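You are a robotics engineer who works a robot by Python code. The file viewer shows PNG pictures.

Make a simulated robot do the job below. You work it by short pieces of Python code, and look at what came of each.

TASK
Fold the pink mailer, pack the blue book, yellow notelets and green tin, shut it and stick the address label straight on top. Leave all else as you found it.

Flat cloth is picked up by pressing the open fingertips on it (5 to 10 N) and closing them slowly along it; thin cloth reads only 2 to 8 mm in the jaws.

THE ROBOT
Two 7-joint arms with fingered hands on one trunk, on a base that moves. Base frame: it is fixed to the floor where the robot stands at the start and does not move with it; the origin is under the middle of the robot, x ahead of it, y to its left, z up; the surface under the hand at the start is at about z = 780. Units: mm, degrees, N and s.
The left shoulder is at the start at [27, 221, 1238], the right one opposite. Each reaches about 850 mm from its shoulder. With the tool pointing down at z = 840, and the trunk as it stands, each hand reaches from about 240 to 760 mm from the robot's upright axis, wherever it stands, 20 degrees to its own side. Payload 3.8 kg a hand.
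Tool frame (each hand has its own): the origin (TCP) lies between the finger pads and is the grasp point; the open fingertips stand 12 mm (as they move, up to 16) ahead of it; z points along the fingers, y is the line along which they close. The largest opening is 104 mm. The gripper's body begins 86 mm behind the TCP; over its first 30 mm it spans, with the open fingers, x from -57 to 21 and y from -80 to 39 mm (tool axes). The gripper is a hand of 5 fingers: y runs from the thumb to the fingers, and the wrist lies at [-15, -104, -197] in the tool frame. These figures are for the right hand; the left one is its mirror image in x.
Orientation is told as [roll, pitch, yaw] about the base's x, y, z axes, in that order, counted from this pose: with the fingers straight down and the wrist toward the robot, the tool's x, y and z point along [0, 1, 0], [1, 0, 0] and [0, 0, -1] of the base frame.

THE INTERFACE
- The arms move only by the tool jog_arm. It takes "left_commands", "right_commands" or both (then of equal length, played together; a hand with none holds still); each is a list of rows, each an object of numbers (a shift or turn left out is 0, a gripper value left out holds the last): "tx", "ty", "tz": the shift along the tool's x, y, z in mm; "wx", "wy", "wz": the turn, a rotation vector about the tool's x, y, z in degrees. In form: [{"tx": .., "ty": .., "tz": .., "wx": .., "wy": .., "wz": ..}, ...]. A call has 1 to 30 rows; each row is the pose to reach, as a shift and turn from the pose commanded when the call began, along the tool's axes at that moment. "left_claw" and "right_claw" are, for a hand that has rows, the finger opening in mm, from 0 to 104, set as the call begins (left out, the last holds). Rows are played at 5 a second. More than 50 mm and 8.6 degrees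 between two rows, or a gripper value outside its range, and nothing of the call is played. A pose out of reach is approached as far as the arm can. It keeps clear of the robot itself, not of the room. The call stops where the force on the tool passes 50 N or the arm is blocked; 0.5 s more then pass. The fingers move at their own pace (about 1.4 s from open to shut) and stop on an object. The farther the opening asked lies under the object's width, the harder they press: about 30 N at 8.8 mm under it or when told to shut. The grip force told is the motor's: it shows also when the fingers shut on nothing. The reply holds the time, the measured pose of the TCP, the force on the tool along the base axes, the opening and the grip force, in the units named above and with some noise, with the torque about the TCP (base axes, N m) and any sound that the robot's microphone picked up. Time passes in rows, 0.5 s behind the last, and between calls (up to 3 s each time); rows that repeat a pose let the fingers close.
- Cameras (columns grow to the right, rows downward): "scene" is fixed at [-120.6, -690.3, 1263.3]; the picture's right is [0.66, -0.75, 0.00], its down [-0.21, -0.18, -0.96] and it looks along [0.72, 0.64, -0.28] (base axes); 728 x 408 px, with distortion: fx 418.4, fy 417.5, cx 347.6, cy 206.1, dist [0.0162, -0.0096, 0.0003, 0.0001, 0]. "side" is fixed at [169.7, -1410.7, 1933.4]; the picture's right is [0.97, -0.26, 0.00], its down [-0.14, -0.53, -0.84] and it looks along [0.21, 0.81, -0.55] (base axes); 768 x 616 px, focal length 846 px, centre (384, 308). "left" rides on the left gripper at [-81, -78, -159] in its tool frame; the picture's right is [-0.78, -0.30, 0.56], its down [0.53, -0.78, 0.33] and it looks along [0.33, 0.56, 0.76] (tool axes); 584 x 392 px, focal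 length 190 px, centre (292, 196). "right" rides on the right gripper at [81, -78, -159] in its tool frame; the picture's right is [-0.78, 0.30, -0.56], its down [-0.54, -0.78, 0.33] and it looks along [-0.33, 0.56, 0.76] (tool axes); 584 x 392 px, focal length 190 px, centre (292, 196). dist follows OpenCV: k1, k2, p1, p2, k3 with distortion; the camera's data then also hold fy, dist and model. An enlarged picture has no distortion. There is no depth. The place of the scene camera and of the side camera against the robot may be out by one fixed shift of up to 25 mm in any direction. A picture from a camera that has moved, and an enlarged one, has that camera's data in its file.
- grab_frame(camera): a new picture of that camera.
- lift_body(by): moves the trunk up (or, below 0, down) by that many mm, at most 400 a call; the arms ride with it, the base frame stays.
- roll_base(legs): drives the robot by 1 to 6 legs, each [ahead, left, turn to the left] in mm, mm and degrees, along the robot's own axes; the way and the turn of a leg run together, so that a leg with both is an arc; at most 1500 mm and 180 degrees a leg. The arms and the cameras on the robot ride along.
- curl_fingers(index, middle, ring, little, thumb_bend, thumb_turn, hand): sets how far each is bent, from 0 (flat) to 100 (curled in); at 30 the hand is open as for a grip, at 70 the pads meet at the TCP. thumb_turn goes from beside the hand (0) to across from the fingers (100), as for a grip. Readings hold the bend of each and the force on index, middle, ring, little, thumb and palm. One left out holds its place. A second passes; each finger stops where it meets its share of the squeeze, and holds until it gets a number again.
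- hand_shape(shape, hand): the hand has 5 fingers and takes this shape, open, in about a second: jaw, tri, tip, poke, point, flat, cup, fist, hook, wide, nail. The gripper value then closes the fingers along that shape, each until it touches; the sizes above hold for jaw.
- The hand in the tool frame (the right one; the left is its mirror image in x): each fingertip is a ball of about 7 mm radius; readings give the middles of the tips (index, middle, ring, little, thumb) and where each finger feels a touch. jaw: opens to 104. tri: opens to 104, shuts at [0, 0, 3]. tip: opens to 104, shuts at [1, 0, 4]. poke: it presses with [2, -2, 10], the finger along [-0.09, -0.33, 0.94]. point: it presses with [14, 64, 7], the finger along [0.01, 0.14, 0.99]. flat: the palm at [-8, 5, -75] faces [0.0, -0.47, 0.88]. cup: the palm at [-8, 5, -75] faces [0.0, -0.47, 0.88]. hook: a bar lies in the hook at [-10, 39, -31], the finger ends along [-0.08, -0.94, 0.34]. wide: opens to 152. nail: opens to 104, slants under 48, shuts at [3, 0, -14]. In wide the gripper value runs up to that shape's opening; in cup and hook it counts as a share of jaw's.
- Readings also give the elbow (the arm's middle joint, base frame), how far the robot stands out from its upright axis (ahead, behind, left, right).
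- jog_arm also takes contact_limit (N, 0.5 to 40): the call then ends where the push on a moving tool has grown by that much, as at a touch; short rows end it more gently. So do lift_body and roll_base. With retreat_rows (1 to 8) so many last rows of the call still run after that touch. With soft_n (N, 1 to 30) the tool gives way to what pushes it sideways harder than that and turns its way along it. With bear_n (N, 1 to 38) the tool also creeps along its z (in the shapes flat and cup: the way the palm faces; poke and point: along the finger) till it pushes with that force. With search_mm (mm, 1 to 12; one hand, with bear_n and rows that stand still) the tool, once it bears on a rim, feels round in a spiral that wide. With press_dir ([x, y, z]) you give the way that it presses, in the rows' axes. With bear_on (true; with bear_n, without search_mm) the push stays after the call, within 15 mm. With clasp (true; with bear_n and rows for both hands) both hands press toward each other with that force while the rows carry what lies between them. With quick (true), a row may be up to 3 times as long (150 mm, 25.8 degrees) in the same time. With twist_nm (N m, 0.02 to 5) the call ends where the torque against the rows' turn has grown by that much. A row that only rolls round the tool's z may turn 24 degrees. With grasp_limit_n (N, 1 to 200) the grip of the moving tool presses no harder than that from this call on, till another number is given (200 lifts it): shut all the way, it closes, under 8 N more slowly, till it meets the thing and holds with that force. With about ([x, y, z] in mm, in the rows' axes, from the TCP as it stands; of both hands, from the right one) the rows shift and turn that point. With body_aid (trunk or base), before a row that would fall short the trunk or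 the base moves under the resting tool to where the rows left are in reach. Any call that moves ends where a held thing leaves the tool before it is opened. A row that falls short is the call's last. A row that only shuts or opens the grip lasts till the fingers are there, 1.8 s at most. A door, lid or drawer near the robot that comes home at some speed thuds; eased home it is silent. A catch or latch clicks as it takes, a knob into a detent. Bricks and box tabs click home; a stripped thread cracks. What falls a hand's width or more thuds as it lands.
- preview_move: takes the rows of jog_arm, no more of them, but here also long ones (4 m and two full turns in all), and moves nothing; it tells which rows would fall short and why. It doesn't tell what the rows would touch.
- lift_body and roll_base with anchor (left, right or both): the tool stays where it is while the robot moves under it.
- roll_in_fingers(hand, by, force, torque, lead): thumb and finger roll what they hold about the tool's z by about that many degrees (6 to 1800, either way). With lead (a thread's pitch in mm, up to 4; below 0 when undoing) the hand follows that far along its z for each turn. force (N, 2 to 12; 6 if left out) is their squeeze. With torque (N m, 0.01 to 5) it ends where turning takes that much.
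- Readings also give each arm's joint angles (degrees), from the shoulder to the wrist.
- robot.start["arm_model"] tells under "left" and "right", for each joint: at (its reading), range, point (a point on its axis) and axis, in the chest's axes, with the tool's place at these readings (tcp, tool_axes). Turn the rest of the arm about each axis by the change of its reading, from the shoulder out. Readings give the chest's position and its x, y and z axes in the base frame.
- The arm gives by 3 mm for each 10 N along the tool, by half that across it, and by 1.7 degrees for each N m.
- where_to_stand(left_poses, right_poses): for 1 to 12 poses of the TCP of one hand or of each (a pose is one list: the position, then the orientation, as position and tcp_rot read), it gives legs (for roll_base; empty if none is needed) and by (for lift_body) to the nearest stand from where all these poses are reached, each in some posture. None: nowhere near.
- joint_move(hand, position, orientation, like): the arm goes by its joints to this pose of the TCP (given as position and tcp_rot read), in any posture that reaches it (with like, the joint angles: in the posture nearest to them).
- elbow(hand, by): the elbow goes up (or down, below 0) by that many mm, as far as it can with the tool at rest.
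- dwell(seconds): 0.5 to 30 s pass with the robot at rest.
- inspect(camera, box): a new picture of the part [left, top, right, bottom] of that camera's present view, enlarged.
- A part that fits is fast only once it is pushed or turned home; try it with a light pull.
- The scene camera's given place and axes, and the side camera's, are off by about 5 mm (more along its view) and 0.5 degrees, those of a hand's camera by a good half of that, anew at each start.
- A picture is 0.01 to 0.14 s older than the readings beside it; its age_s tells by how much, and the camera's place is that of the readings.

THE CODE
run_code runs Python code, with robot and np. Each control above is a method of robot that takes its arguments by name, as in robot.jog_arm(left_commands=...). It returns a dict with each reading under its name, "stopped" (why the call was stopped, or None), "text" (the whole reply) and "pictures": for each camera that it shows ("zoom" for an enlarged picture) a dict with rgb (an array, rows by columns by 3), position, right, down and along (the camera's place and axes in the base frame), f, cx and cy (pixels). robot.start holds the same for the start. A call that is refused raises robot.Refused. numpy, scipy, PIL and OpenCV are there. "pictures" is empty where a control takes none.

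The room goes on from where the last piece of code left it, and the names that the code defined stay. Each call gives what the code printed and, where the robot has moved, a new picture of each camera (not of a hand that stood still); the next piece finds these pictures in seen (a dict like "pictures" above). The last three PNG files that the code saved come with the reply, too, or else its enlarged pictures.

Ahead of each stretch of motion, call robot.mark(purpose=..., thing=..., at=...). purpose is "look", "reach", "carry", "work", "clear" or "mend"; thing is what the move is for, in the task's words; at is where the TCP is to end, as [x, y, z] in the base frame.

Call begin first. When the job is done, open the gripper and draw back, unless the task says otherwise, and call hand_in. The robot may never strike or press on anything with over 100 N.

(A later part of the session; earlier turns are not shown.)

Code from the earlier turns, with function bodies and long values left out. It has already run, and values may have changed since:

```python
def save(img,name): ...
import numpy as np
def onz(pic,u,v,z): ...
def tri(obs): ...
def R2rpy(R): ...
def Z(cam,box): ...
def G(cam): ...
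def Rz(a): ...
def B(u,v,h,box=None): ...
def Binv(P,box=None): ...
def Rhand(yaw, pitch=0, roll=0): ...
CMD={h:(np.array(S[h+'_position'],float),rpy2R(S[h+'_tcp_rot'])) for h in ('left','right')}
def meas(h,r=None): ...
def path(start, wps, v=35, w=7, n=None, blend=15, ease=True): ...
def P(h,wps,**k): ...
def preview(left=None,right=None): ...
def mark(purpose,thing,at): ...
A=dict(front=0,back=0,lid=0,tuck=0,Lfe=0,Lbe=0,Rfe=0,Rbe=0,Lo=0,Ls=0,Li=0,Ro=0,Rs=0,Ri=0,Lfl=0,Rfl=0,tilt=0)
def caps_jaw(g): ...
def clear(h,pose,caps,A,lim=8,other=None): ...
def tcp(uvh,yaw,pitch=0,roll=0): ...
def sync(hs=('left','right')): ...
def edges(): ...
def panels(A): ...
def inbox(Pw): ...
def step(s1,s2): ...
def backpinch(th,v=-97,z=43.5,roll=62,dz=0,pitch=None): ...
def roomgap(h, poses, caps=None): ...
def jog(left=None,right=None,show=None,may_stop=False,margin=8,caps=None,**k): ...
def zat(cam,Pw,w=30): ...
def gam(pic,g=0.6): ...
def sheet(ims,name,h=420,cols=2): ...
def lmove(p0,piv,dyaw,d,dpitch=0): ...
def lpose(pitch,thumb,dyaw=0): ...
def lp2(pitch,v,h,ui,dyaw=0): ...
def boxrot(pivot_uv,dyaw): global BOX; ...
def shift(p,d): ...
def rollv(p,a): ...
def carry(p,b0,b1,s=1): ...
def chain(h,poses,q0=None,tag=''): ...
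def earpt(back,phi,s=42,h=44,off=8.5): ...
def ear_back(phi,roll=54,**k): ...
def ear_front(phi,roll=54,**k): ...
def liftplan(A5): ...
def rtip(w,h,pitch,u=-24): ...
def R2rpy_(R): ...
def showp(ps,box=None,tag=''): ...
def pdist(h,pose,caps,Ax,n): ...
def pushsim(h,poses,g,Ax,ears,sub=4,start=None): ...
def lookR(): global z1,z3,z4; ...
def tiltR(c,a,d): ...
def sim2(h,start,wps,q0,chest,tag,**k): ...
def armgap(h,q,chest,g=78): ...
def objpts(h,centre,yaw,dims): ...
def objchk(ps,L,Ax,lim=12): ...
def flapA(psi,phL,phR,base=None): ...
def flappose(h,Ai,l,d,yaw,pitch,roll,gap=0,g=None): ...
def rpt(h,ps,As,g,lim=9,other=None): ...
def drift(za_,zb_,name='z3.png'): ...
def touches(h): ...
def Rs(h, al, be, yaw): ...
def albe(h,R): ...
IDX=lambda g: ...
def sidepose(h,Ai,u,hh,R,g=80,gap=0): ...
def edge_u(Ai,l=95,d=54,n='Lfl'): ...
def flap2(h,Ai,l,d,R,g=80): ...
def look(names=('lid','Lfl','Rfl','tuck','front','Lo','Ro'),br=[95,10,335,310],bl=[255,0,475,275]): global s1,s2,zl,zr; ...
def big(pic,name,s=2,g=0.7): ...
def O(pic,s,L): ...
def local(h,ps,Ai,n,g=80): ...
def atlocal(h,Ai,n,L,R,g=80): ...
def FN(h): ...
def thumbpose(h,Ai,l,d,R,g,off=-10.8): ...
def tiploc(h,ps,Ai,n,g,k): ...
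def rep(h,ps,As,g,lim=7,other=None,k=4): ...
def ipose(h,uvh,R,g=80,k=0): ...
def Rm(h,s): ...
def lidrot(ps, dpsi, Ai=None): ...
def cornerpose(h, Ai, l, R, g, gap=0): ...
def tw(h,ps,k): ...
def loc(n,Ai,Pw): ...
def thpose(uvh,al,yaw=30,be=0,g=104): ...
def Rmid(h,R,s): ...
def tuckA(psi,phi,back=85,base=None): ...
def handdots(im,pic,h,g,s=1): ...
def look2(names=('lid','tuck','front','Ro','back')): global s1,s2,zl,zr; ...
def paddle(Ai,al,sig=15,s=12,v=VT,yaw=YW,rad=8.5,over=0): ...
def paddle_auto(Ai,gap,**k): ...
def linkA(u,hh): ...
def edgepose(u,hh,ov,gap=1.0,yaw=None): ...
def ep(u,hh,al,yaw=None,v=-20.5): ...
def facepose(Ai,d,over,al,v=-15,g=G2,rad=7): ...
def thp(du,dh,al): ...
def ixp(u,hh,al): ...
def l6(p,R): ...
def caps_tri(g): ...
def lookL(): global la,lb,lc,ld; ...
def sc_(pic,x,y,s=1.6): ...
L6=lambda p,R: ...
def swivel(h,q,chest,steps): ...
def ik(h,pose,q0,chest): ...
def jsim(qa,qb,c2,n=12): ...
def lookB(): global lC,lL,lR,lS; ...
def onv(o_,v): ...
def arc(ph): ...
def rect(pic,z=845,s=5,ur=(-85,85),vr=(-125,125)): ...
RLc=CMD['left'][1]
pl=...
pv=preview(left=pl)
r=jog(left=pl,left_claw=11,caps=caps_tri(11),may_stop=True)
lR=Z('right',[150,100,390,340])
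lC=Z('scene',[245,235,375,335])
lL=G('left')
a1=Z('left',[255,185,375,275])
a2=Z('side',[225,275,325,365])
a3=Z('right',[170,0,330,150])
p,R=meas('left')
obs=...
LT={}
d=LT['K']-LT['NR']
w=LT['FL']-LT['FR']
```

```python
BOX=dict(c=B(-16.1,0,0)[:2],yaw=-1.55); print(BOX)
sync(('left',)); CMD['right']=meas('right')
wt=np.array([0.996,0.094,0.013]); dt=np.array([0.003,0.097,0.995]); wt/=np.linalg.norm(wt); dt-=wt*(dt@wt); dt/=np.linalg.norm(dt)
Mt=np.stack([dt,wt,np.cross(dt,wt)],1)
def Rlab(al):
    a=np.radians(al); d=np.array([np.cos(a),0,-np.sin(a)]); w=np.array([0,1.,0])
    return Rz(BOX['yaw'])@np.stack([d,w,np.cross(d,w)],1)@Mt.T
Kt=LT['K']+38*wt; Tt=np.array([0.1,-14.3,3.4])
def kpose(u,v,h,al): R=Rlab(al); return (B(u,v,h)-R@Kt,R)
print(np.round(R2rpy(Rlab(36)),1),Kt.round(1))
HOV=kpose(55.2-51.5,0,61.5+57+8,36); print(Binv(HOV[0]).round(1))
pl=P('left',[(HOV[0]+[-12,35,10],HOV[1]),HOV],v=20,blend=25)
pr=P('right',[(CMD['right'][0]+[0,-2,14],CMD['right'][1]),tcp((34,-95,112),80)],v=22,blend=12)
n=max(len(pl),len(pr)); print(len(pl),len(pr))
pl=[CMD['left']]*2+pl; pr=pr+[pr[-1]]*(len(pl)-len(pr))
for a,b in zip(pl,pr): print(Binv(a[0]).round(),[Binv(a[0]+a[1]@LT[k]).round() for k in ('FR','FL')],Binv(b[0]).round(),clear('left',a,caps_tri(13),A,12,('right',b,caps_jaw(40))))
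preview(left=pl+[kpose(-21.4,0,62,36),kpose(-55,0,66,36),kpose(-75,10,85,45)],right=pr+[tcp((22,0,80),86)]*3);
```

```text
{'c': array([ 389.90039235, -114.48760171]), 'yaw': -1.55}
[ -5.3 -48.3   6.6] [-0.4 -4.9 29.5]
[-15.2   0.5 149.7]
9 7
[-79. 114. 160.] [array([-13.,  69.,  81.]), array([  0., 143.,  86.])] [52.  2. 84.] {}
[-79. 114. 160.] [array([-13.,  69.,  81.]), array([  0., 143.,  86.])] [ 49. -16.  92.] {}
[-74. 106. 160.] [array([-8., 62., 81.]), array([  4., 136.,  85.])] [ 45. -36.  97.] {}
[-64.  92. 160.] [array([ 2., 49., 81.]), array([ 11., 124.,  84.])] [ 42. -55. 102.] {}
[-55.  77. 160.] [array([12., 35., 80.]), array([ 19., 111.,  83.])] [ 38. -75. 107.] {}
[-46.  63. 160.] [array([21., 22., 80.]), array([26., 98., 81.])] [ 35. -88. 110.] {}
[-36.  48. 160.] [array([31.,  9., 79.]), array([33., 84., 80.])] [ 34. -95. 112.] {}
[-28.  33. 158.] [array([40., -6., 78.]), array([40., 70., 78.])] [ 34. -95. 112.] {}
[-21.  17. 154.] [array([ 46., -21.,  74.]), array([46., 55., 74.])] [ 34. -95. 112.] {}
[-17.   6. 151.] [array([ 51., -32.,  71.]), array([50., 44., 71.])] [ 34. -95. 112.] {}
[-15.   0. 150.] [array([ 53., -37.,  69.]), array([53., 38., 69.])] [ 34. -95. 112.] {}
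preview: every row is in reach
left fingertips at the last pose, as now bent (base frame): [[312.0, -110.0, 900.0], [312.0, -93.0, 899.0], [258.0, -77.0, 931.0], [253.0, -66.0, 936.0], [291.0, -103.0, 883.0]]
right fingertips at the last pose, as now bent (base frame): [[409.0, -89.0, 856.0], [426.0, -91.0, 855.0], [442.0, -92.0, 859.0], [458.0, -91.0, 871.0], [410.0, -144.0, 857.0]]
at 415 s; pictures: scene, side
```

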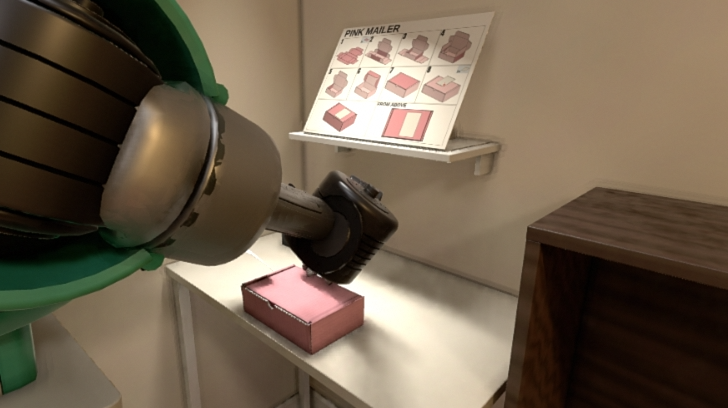

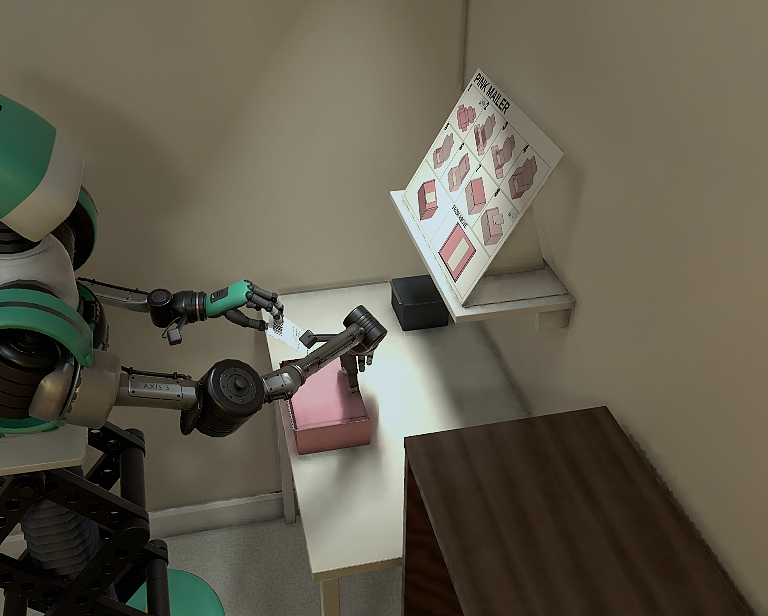

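```python
sync(); print(Binv(CMD['right'][0]).round(1),Binv(meas('right')[0]).round(1))
m=meas('right')[0]
pr=[(m+[0,0,4],CMD['right'][1])]+path((m+[0,0,4],CMD['right'][1]),[(m+[0,-2,16],CMD['right'][1]),tcp((34,-95,112),80)],v=22,blend=12)
pl=[CMD['left']]*2+P('left',[(HOV[0]+[-12,35,10],HOV[1]),HOV],v=18,blend=25); pr=pr+[pr[-1]]*(len(pl)-len(pr))
mark('mend','address label',HOV[0])
r=jog(left=pl,right=pr,caps=caps_tri(13),may_stop=True)
def lookB():
    global lR,lL,lC,lS
    lR=Z('right',[165,65,345,245]); lL=Z('left',[250,180,430,320]); lC=Z('scene',[235,235,375,345]); lS=Z('side',[270,325,380,435])
    big(lR,'a.png',2.2,0.8); big(lL,'b.png',2.2,0.7); big(lC,'c.png',2,0.8)
lookB()
```

```text
[53.7  2.4 69.4] [52.5  3.4 73.8]
t 417.8 stopped: None
  left p [375.3, -112.4, 932.7] uvh [-14.7   1.7 149.1] rot [-5.6, -48.2, 6.6] F [-0.4, 0.1, 0.5] gap 13.1 grip 0.1 ff [0.1, 0.1, 0.0, 0.1, 0.4, 0.0] q [-7, 24, -32, 122, 121, 43, -105]
  right p [421.4, -210.6, 896.3] uvh [ 34.1 -95.2 112.7] rot [0.1, 0.3, 78.4] F [-0.2, 1.0, -0.7] gap 42.4 grip 0.1 ff [0.0, 0.1, 0.0, 0.0, 0.0, 0.0] q [60, 22, -63, 76, 78, -63, -37]
  | left joints allow a turn about the tool's z of: [60.0, -40.0]
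  | right joints allow a turn about the tool's z of: [170.0, -50.0]
  | stops so far: 3
at 418 s; pictures: scene, right, left, side, a.png, b.png, c.png
```

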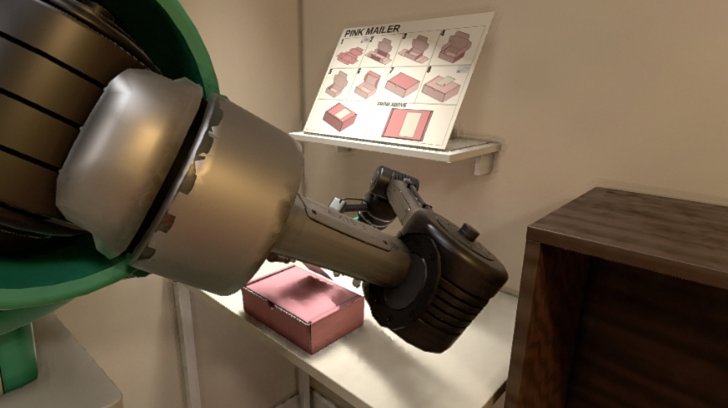

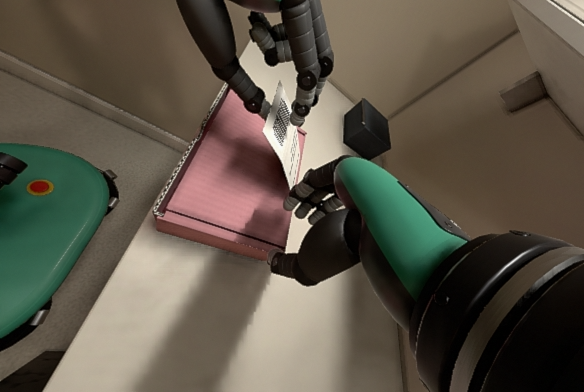

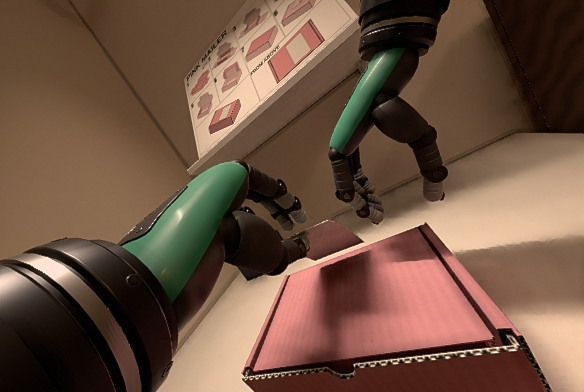

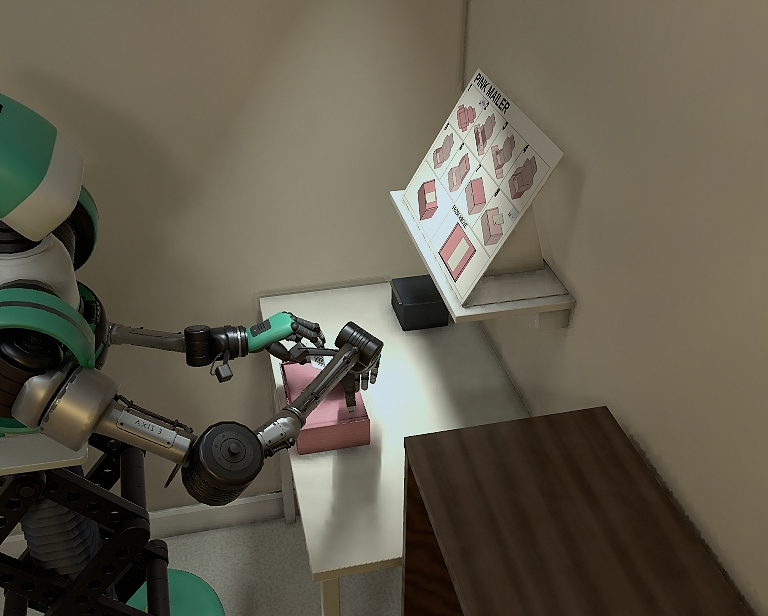

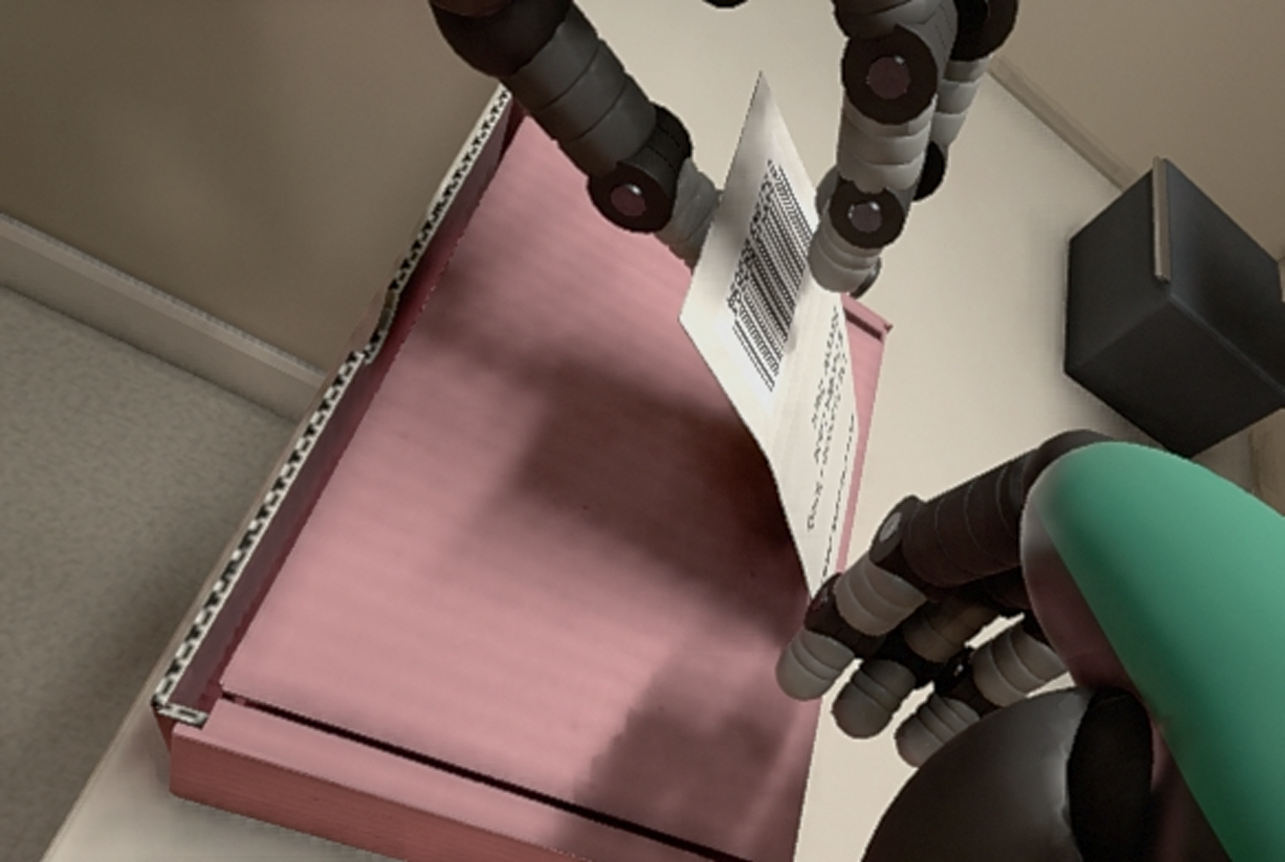

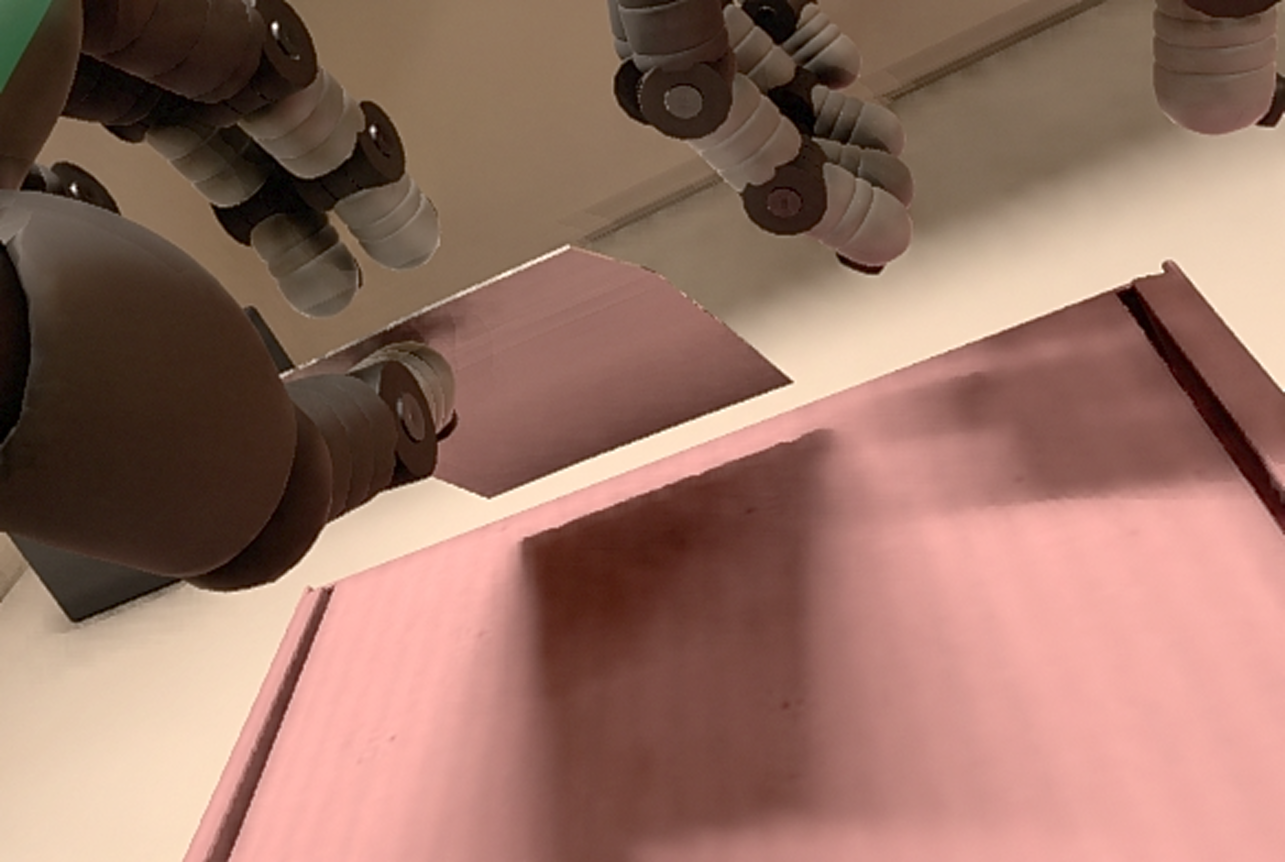

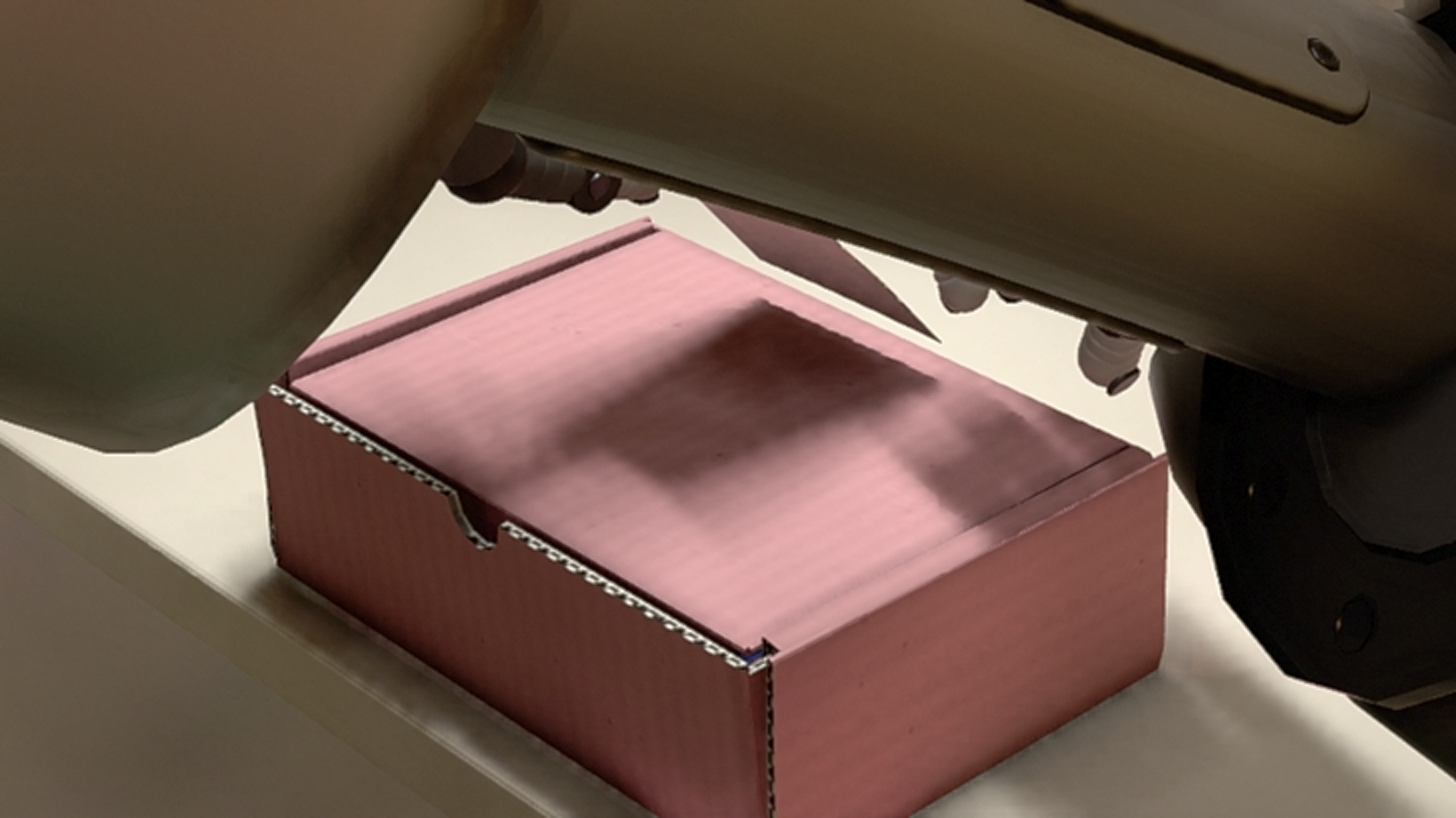

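```python
p,R=meas('left')
obs=dict(NR=[sc_(lR,679,320,2.2),sc_(lL,570,246,2.2)],K=[sc_(lR,767,457,2.2),sc_(lL,668,279,2.2),sc_(lC,836,240,2)],FR=[sc_(lR,812,607,2.2),sc_(lL,793,381,2.2),sc_(lC,942,343,2)],FL=[sc_(lR,859,425,2.2),sc_(lL,489,497,2.2),sc_(lC,759,257,2)],
 wBL=[sc_(lR,893,327,2.2),sc_(lL,309,587,2.2),sc_(lC,648,217,2)],wBR=[sc_(lL,1173,261,2.2),sc_(lC,1168,456,2)],wFR=[sc_(lR,174,737,2.2),sc_(lC,774,660,2)],lFR=[sc_(lR,221,692,2.2),sc_(lC,748,648,2)])
X={}
for n,o in obs.items():
    x,e=tri(o); X[n]=x; print(n,Binv(x).round(1),e,'tool',(R.T@(x-p)).round(1))
print('cmd',Binv(CMD['left'][0]).round(1),'meas',Binv(p).round(1))
```

```text
NR [-26.2 -37.9 150. ] [1.3, 1.3] tool [-38.7 -10.7  -9.6]
K [  8.5 -38.5 124.5] [5.7, 0.6, 5.2] tool [-40.   -6.8  33.3]
FR [ 50.9 -36.8  77.2] [5.7, 2.7, 3.5] tool [-38.1 -14.   96.4]
FL [54.2 38.3 75.8] [2.3, 2.7, 0.5] tool [ 36.5  -5.7 100.5]
wBL [ 69.2 107.5  61.4] [1.6, 2.5, 1.2] tool [105.2  -0.  121.8]
wBR [  67.  -110.9   62.5] [0.7, 0.7] tool [-112.1  -21.3  117.6]
wFR [ -72.  -110.9   63.4] [0.5, 0.5] tool [-102.5 -112.4   13. ]
lFR [-69.1 -98.7  59.8] [0.9, 0.9] tool [ -90.4 -112.    17.6]
cmd [-14.9   1.1 149.4] meas [-14.7   1.7 149.1]
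at 418 s; pictures: none, as the robot has not moved
```

```python
z=Z('right',[270,150,320,210]); big(z,'a.png',2,0.9)
for n,o in dict(FR=[sc_(lR,817,619,2.2),sc_(lL,793,381,2.2)],FL=[sc_(lR,859,425,2.2),sc_(lL,489,497,2.2)],wBL=[sc_(lR,893,327,2.2),sc_(lL,309,587,2.2)],K=[sc_(lR,760,447,2.2),sc_(lL,655,271,2.2)],
   FR3=[sc_(lR,817,619,2.2),sc_(lL,793,381,2.2),sc_(lC,942,343,2)]).items():
    x,e=tri(o); X[n]=x; print(n,Binv(x).round(1),e,'tool',(R.T@(x-p)).round(1))
print('NL by width',[Binv(onz(*sc_(lR,763,72,2.2),z_)).round(1) for z_ in (932,933.6,935)])
print(np.linalg.norm(X['FR']-X['NR']),np.linalg.norm(X['FR']-X['FL']))
```

```text
FR [ 51.  -36.8  77.6] [2.9, 2.9] tool [-38.2 -13.6  96.2]
FL [54.7 38.4 75.4] [2.5, 2.5] tool [ 36.6  -5.8 101.1]
wBL [ 69.9 107.5  60.8] [2.0, 2.0] tool [105.3  -0.  122.8]
K [  1.9 -38.2 130.6] [1.9, 1.9] tool [-39.7  -6.6  24.3]
FR3 [ 53.3 -36.6  75.7] [3.8, 2.3, 1.8] tool [-38.  -13.5  99.2]
NL by width [array([-25.4,  45.9, 148.4]), array([-25.8,  43.2, 150. ]), array([-26.1,  40.8, 151.4])]
105.82590043147025 75.3550942787201
at 418 s; pictures: a.png
```

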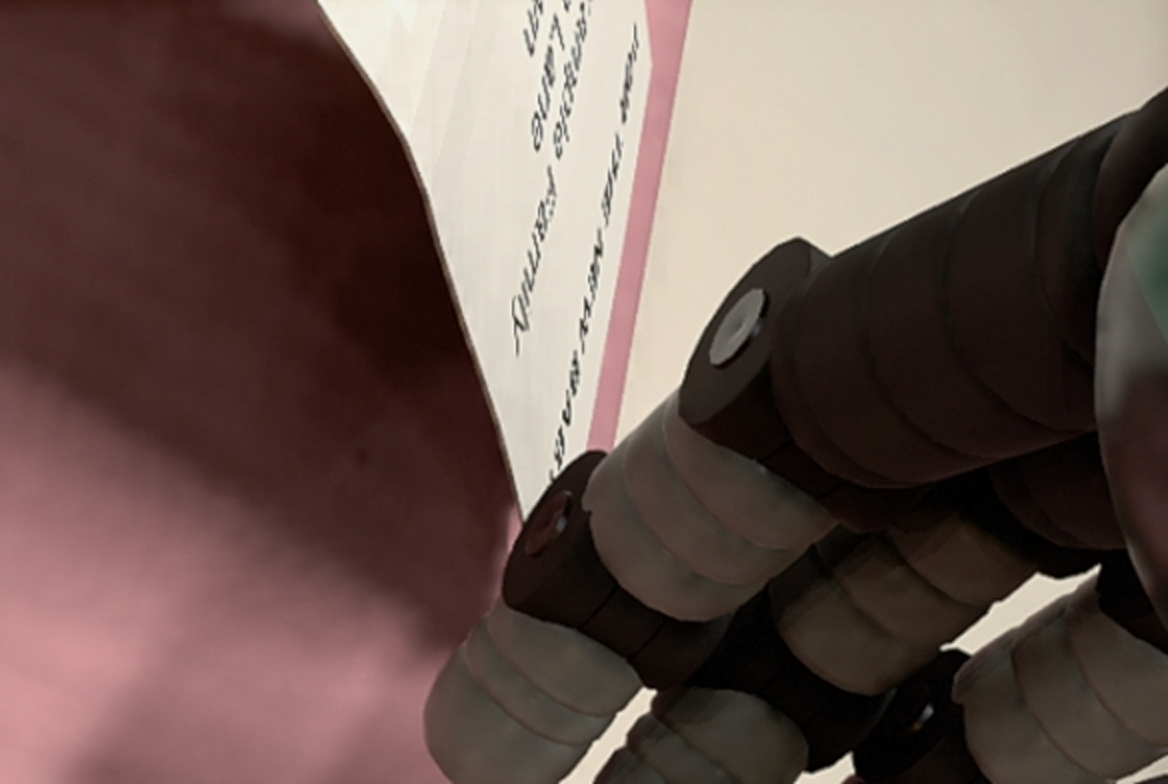

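```python
print(Binv(tri([sc_(z,555.6,633,2),sc_(lL,793,381,2.2),sc_(lC,942,343,2)])[0]).round(1))
R3=CMD['left'][1]
def arc(ph): return (B(55.0-75.3*np.cos(np.radians(ph))-19.2,0.3,61.5+75.3*np.sin(np.radians(ph))+20.6),R3)
pl=[(B(-15.2,0.5,144),R3)]+[arc(p) for p in (47,43,38,32,26,20,14,9,5.5,3.2,2.2)]
print([Binv(p[0]).round(1).tolist() for p in (pl[1],pl[-1])], clear('left',pl[-1],caps_tri(13),A,8))
mark('mend','address label',pl[-1][0])
r=jog(left=pl,caps=caps_tri(13),may_stop=True); print(r['left_touch'])
lookB()
save(rect(lR),'c.png')
```

```text
[ 56.9 -36.7  73.4]
[[-15.6, 0.3, 137.2], [-39.4, 0.3, 85.0]] {('thumbtip', 'lid'): 1.2, ('thumb1', 'lid'): 7.8}
t 420.7 stopped: None
  left p [350.7, -113.2, 868.3] uvh [-39.2   0.2  84.7] rot [-5.6, -48.1, 6.8] F [0.1, -0.1, 0.3] gap 9.1 grip 0.1 ff [0.0, 0.0, 0.0, 0.1, 0.4, 0.0] q [-13, 23, -33, 114, 104, 40, -88]
  | left joints allow a turn about the tool's z of: [80.0, -40.0]
  | stops so far: 3
[None, None, None, None, [-1.7, -5.9, 3.0]]
at 421 s; pictures: scene, left, side, a.png, b.png, c.png
```

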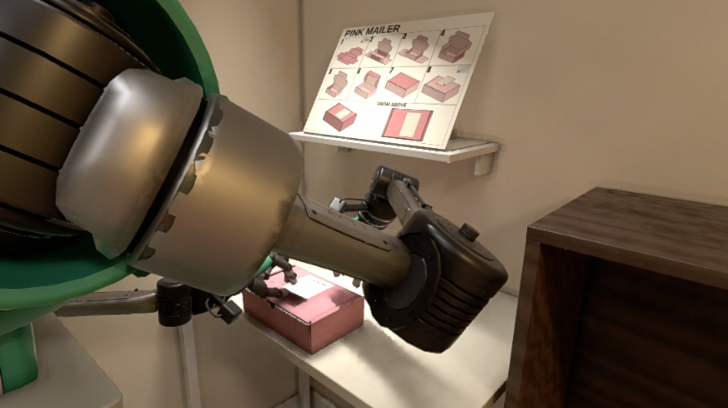

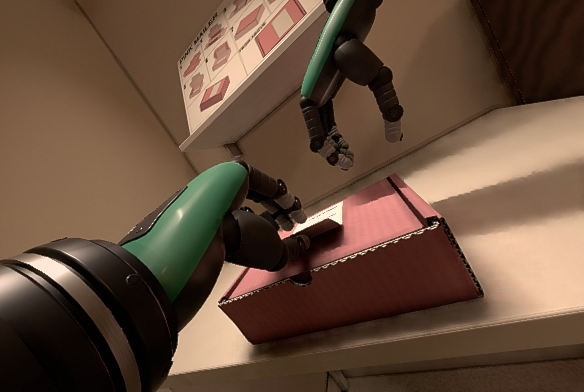

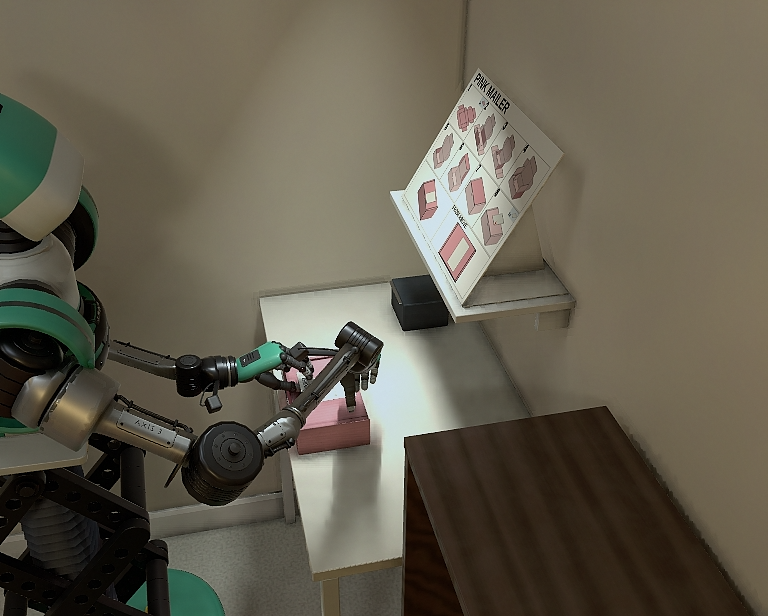

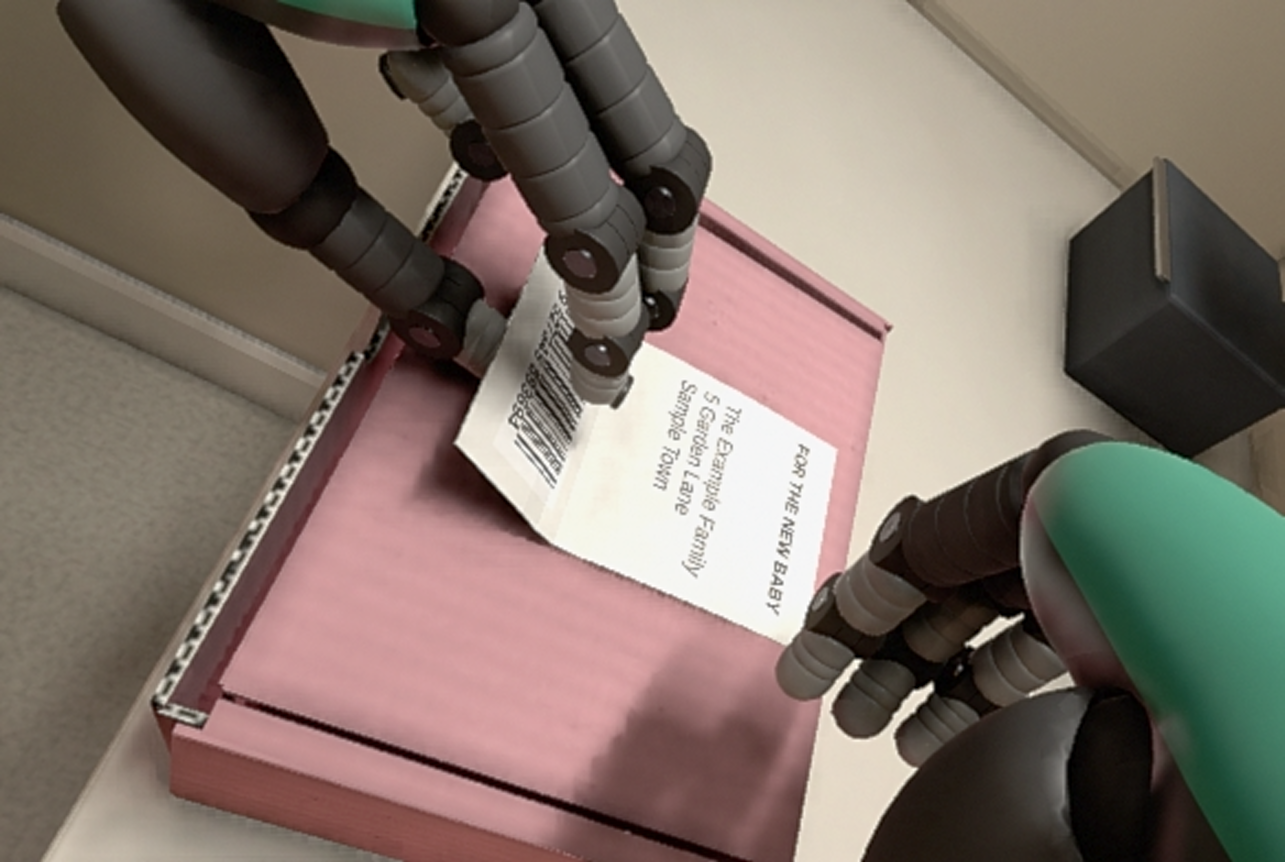

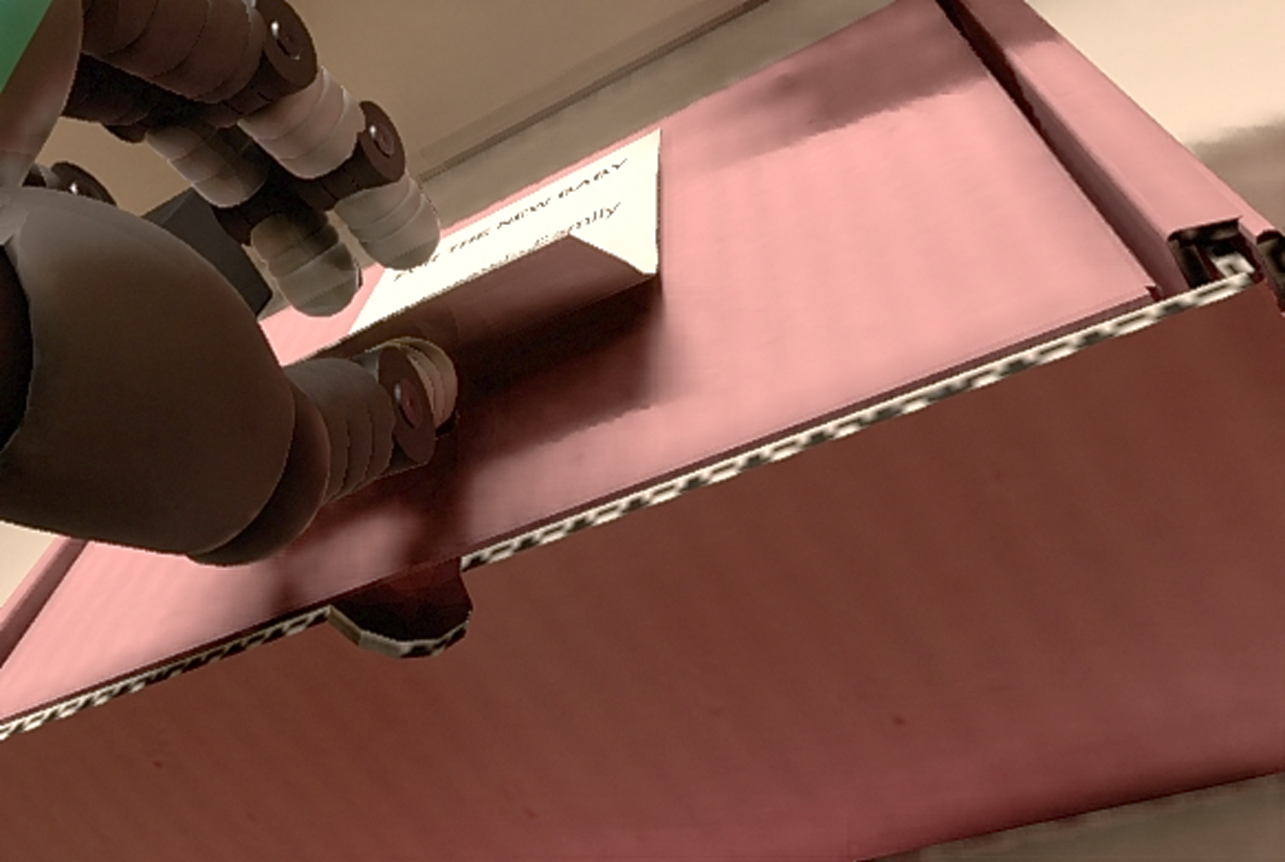

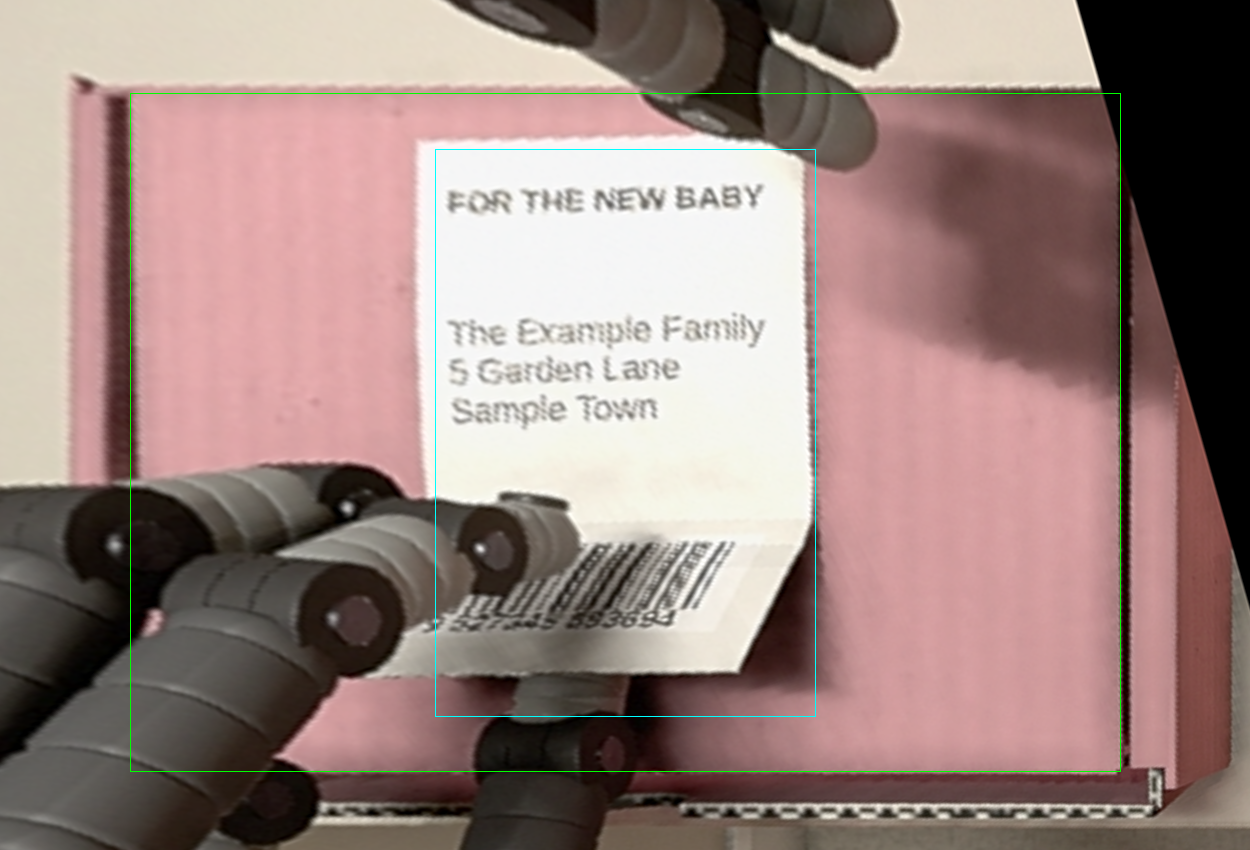

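```python
cl=CMD['left']; tl=(cl[0]+Rz(BOX['yaw'])@[-0.3,-0.5,-0.6],Rz(-1.4)@cl[1])
pr=P('right',[tcp((14,-30,104),84),tcp((10,0,78.5),87)],v=20,blend=22)
pl=P('left',[tl],n=3,blend=0,ease=False); pl=pl+[pl[-1]]*(len(pr)-len(pl))
for a,b in zip(pl,pr): print(Binv(b[0]).round(),clear('right',b,caps_jaw(40),A,4,('left',a,caps_tri(13))))
g=min(v for b in pr+[tcp((10,0,72),87)] for k,v in clear('right',b,caps_jaw(40),A,0,('left',tl,caps_tri(13))).items() if 'OTHER' in k[1]); print('hand gap',g)
pv=preview(left=pl+[pl[-1]],right=pr+[tcp((10,0,66),87)])
assert 'every row' in pv['text'] and g>8
mark('work','address label',B(10,0,73))
r=jog(left=pl,right=pr,caps=caps_jaw(40))
lR=Z('right',[120,100,360,340]); big(lR,'a.png',2.2,0.8); save(rect(G('right')),'b.png'); lL=Z('left',[250,150,460,320]); big(lL,'c.png',2.2,0.7)
```

```text
[ 31. -86. 111.] {}
[ 26. -68. 109.] {}
[ 20. -49. 106.] {}
[ 15. -31. 102.] {('indextip', 'OTHER indextip'): 25.7}
[ 12. -15.  92.] {('indextip', 'OTHER middletip'): 22.3}
[11. -5. 83.] {('index2', 'OTHER middletip'): 22.8}
[10. -0. 78.] {('index2', 'OTHER middletip'): 24.6}
hand gap 22.3
preview: every row is in reach
left fingertips at the last pose, as now bent (base frame): [[361.0, -122.0, 875.0], [361.0, -105.0, 875.0], [303.0, -88.0, 898.0], [297.0, -77.0, 901.0], [344.0, -116.0, 856.0]]
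right fingertips at the last pose, as now bent (base frame): [[395.0, -88.0, 846.0], [412.0, -89.0, 846.0], [428.0, -90.0, 850.0], [444.0, -88.0, 862.0], [397.0, -143.0, 847.0]]
t 422.6 stopped: None
  left p [350.2, -113.1, 867.6] uvh [-39.7   0.3  84. ] rot [-5.6, -48.1, 5.5] F [0.4, -0.3, 0.3] gap 8.9 grip 0.1 ff [0.1, 0.1, 0.1, 0.1, 0.4, 0.0] q [-13, 24, -33, 114, 104, 39, -88]
  right p [398.1, -114.6, 860.0] uvh [ 8.2  0.1 76.4] rot [-0.1, -0.2, 85.6] F [0.6, -0.2, -0.3] gap 42.4 grip 0.0 ff [0.0, 0.1, 0.0, 0.1, 0.0, 0.1] q [59, 7, -67, 64, 76, -60, -42]
  | left joints allow a turn about the tool's z of: [80.0, -50.0]
  | right joints allow a turn about the tool's z of: [130.0, -30.0]
  | stops so far: 3
at 423 s; pictures: scene, right, side, a.png, b.png, c.png
```

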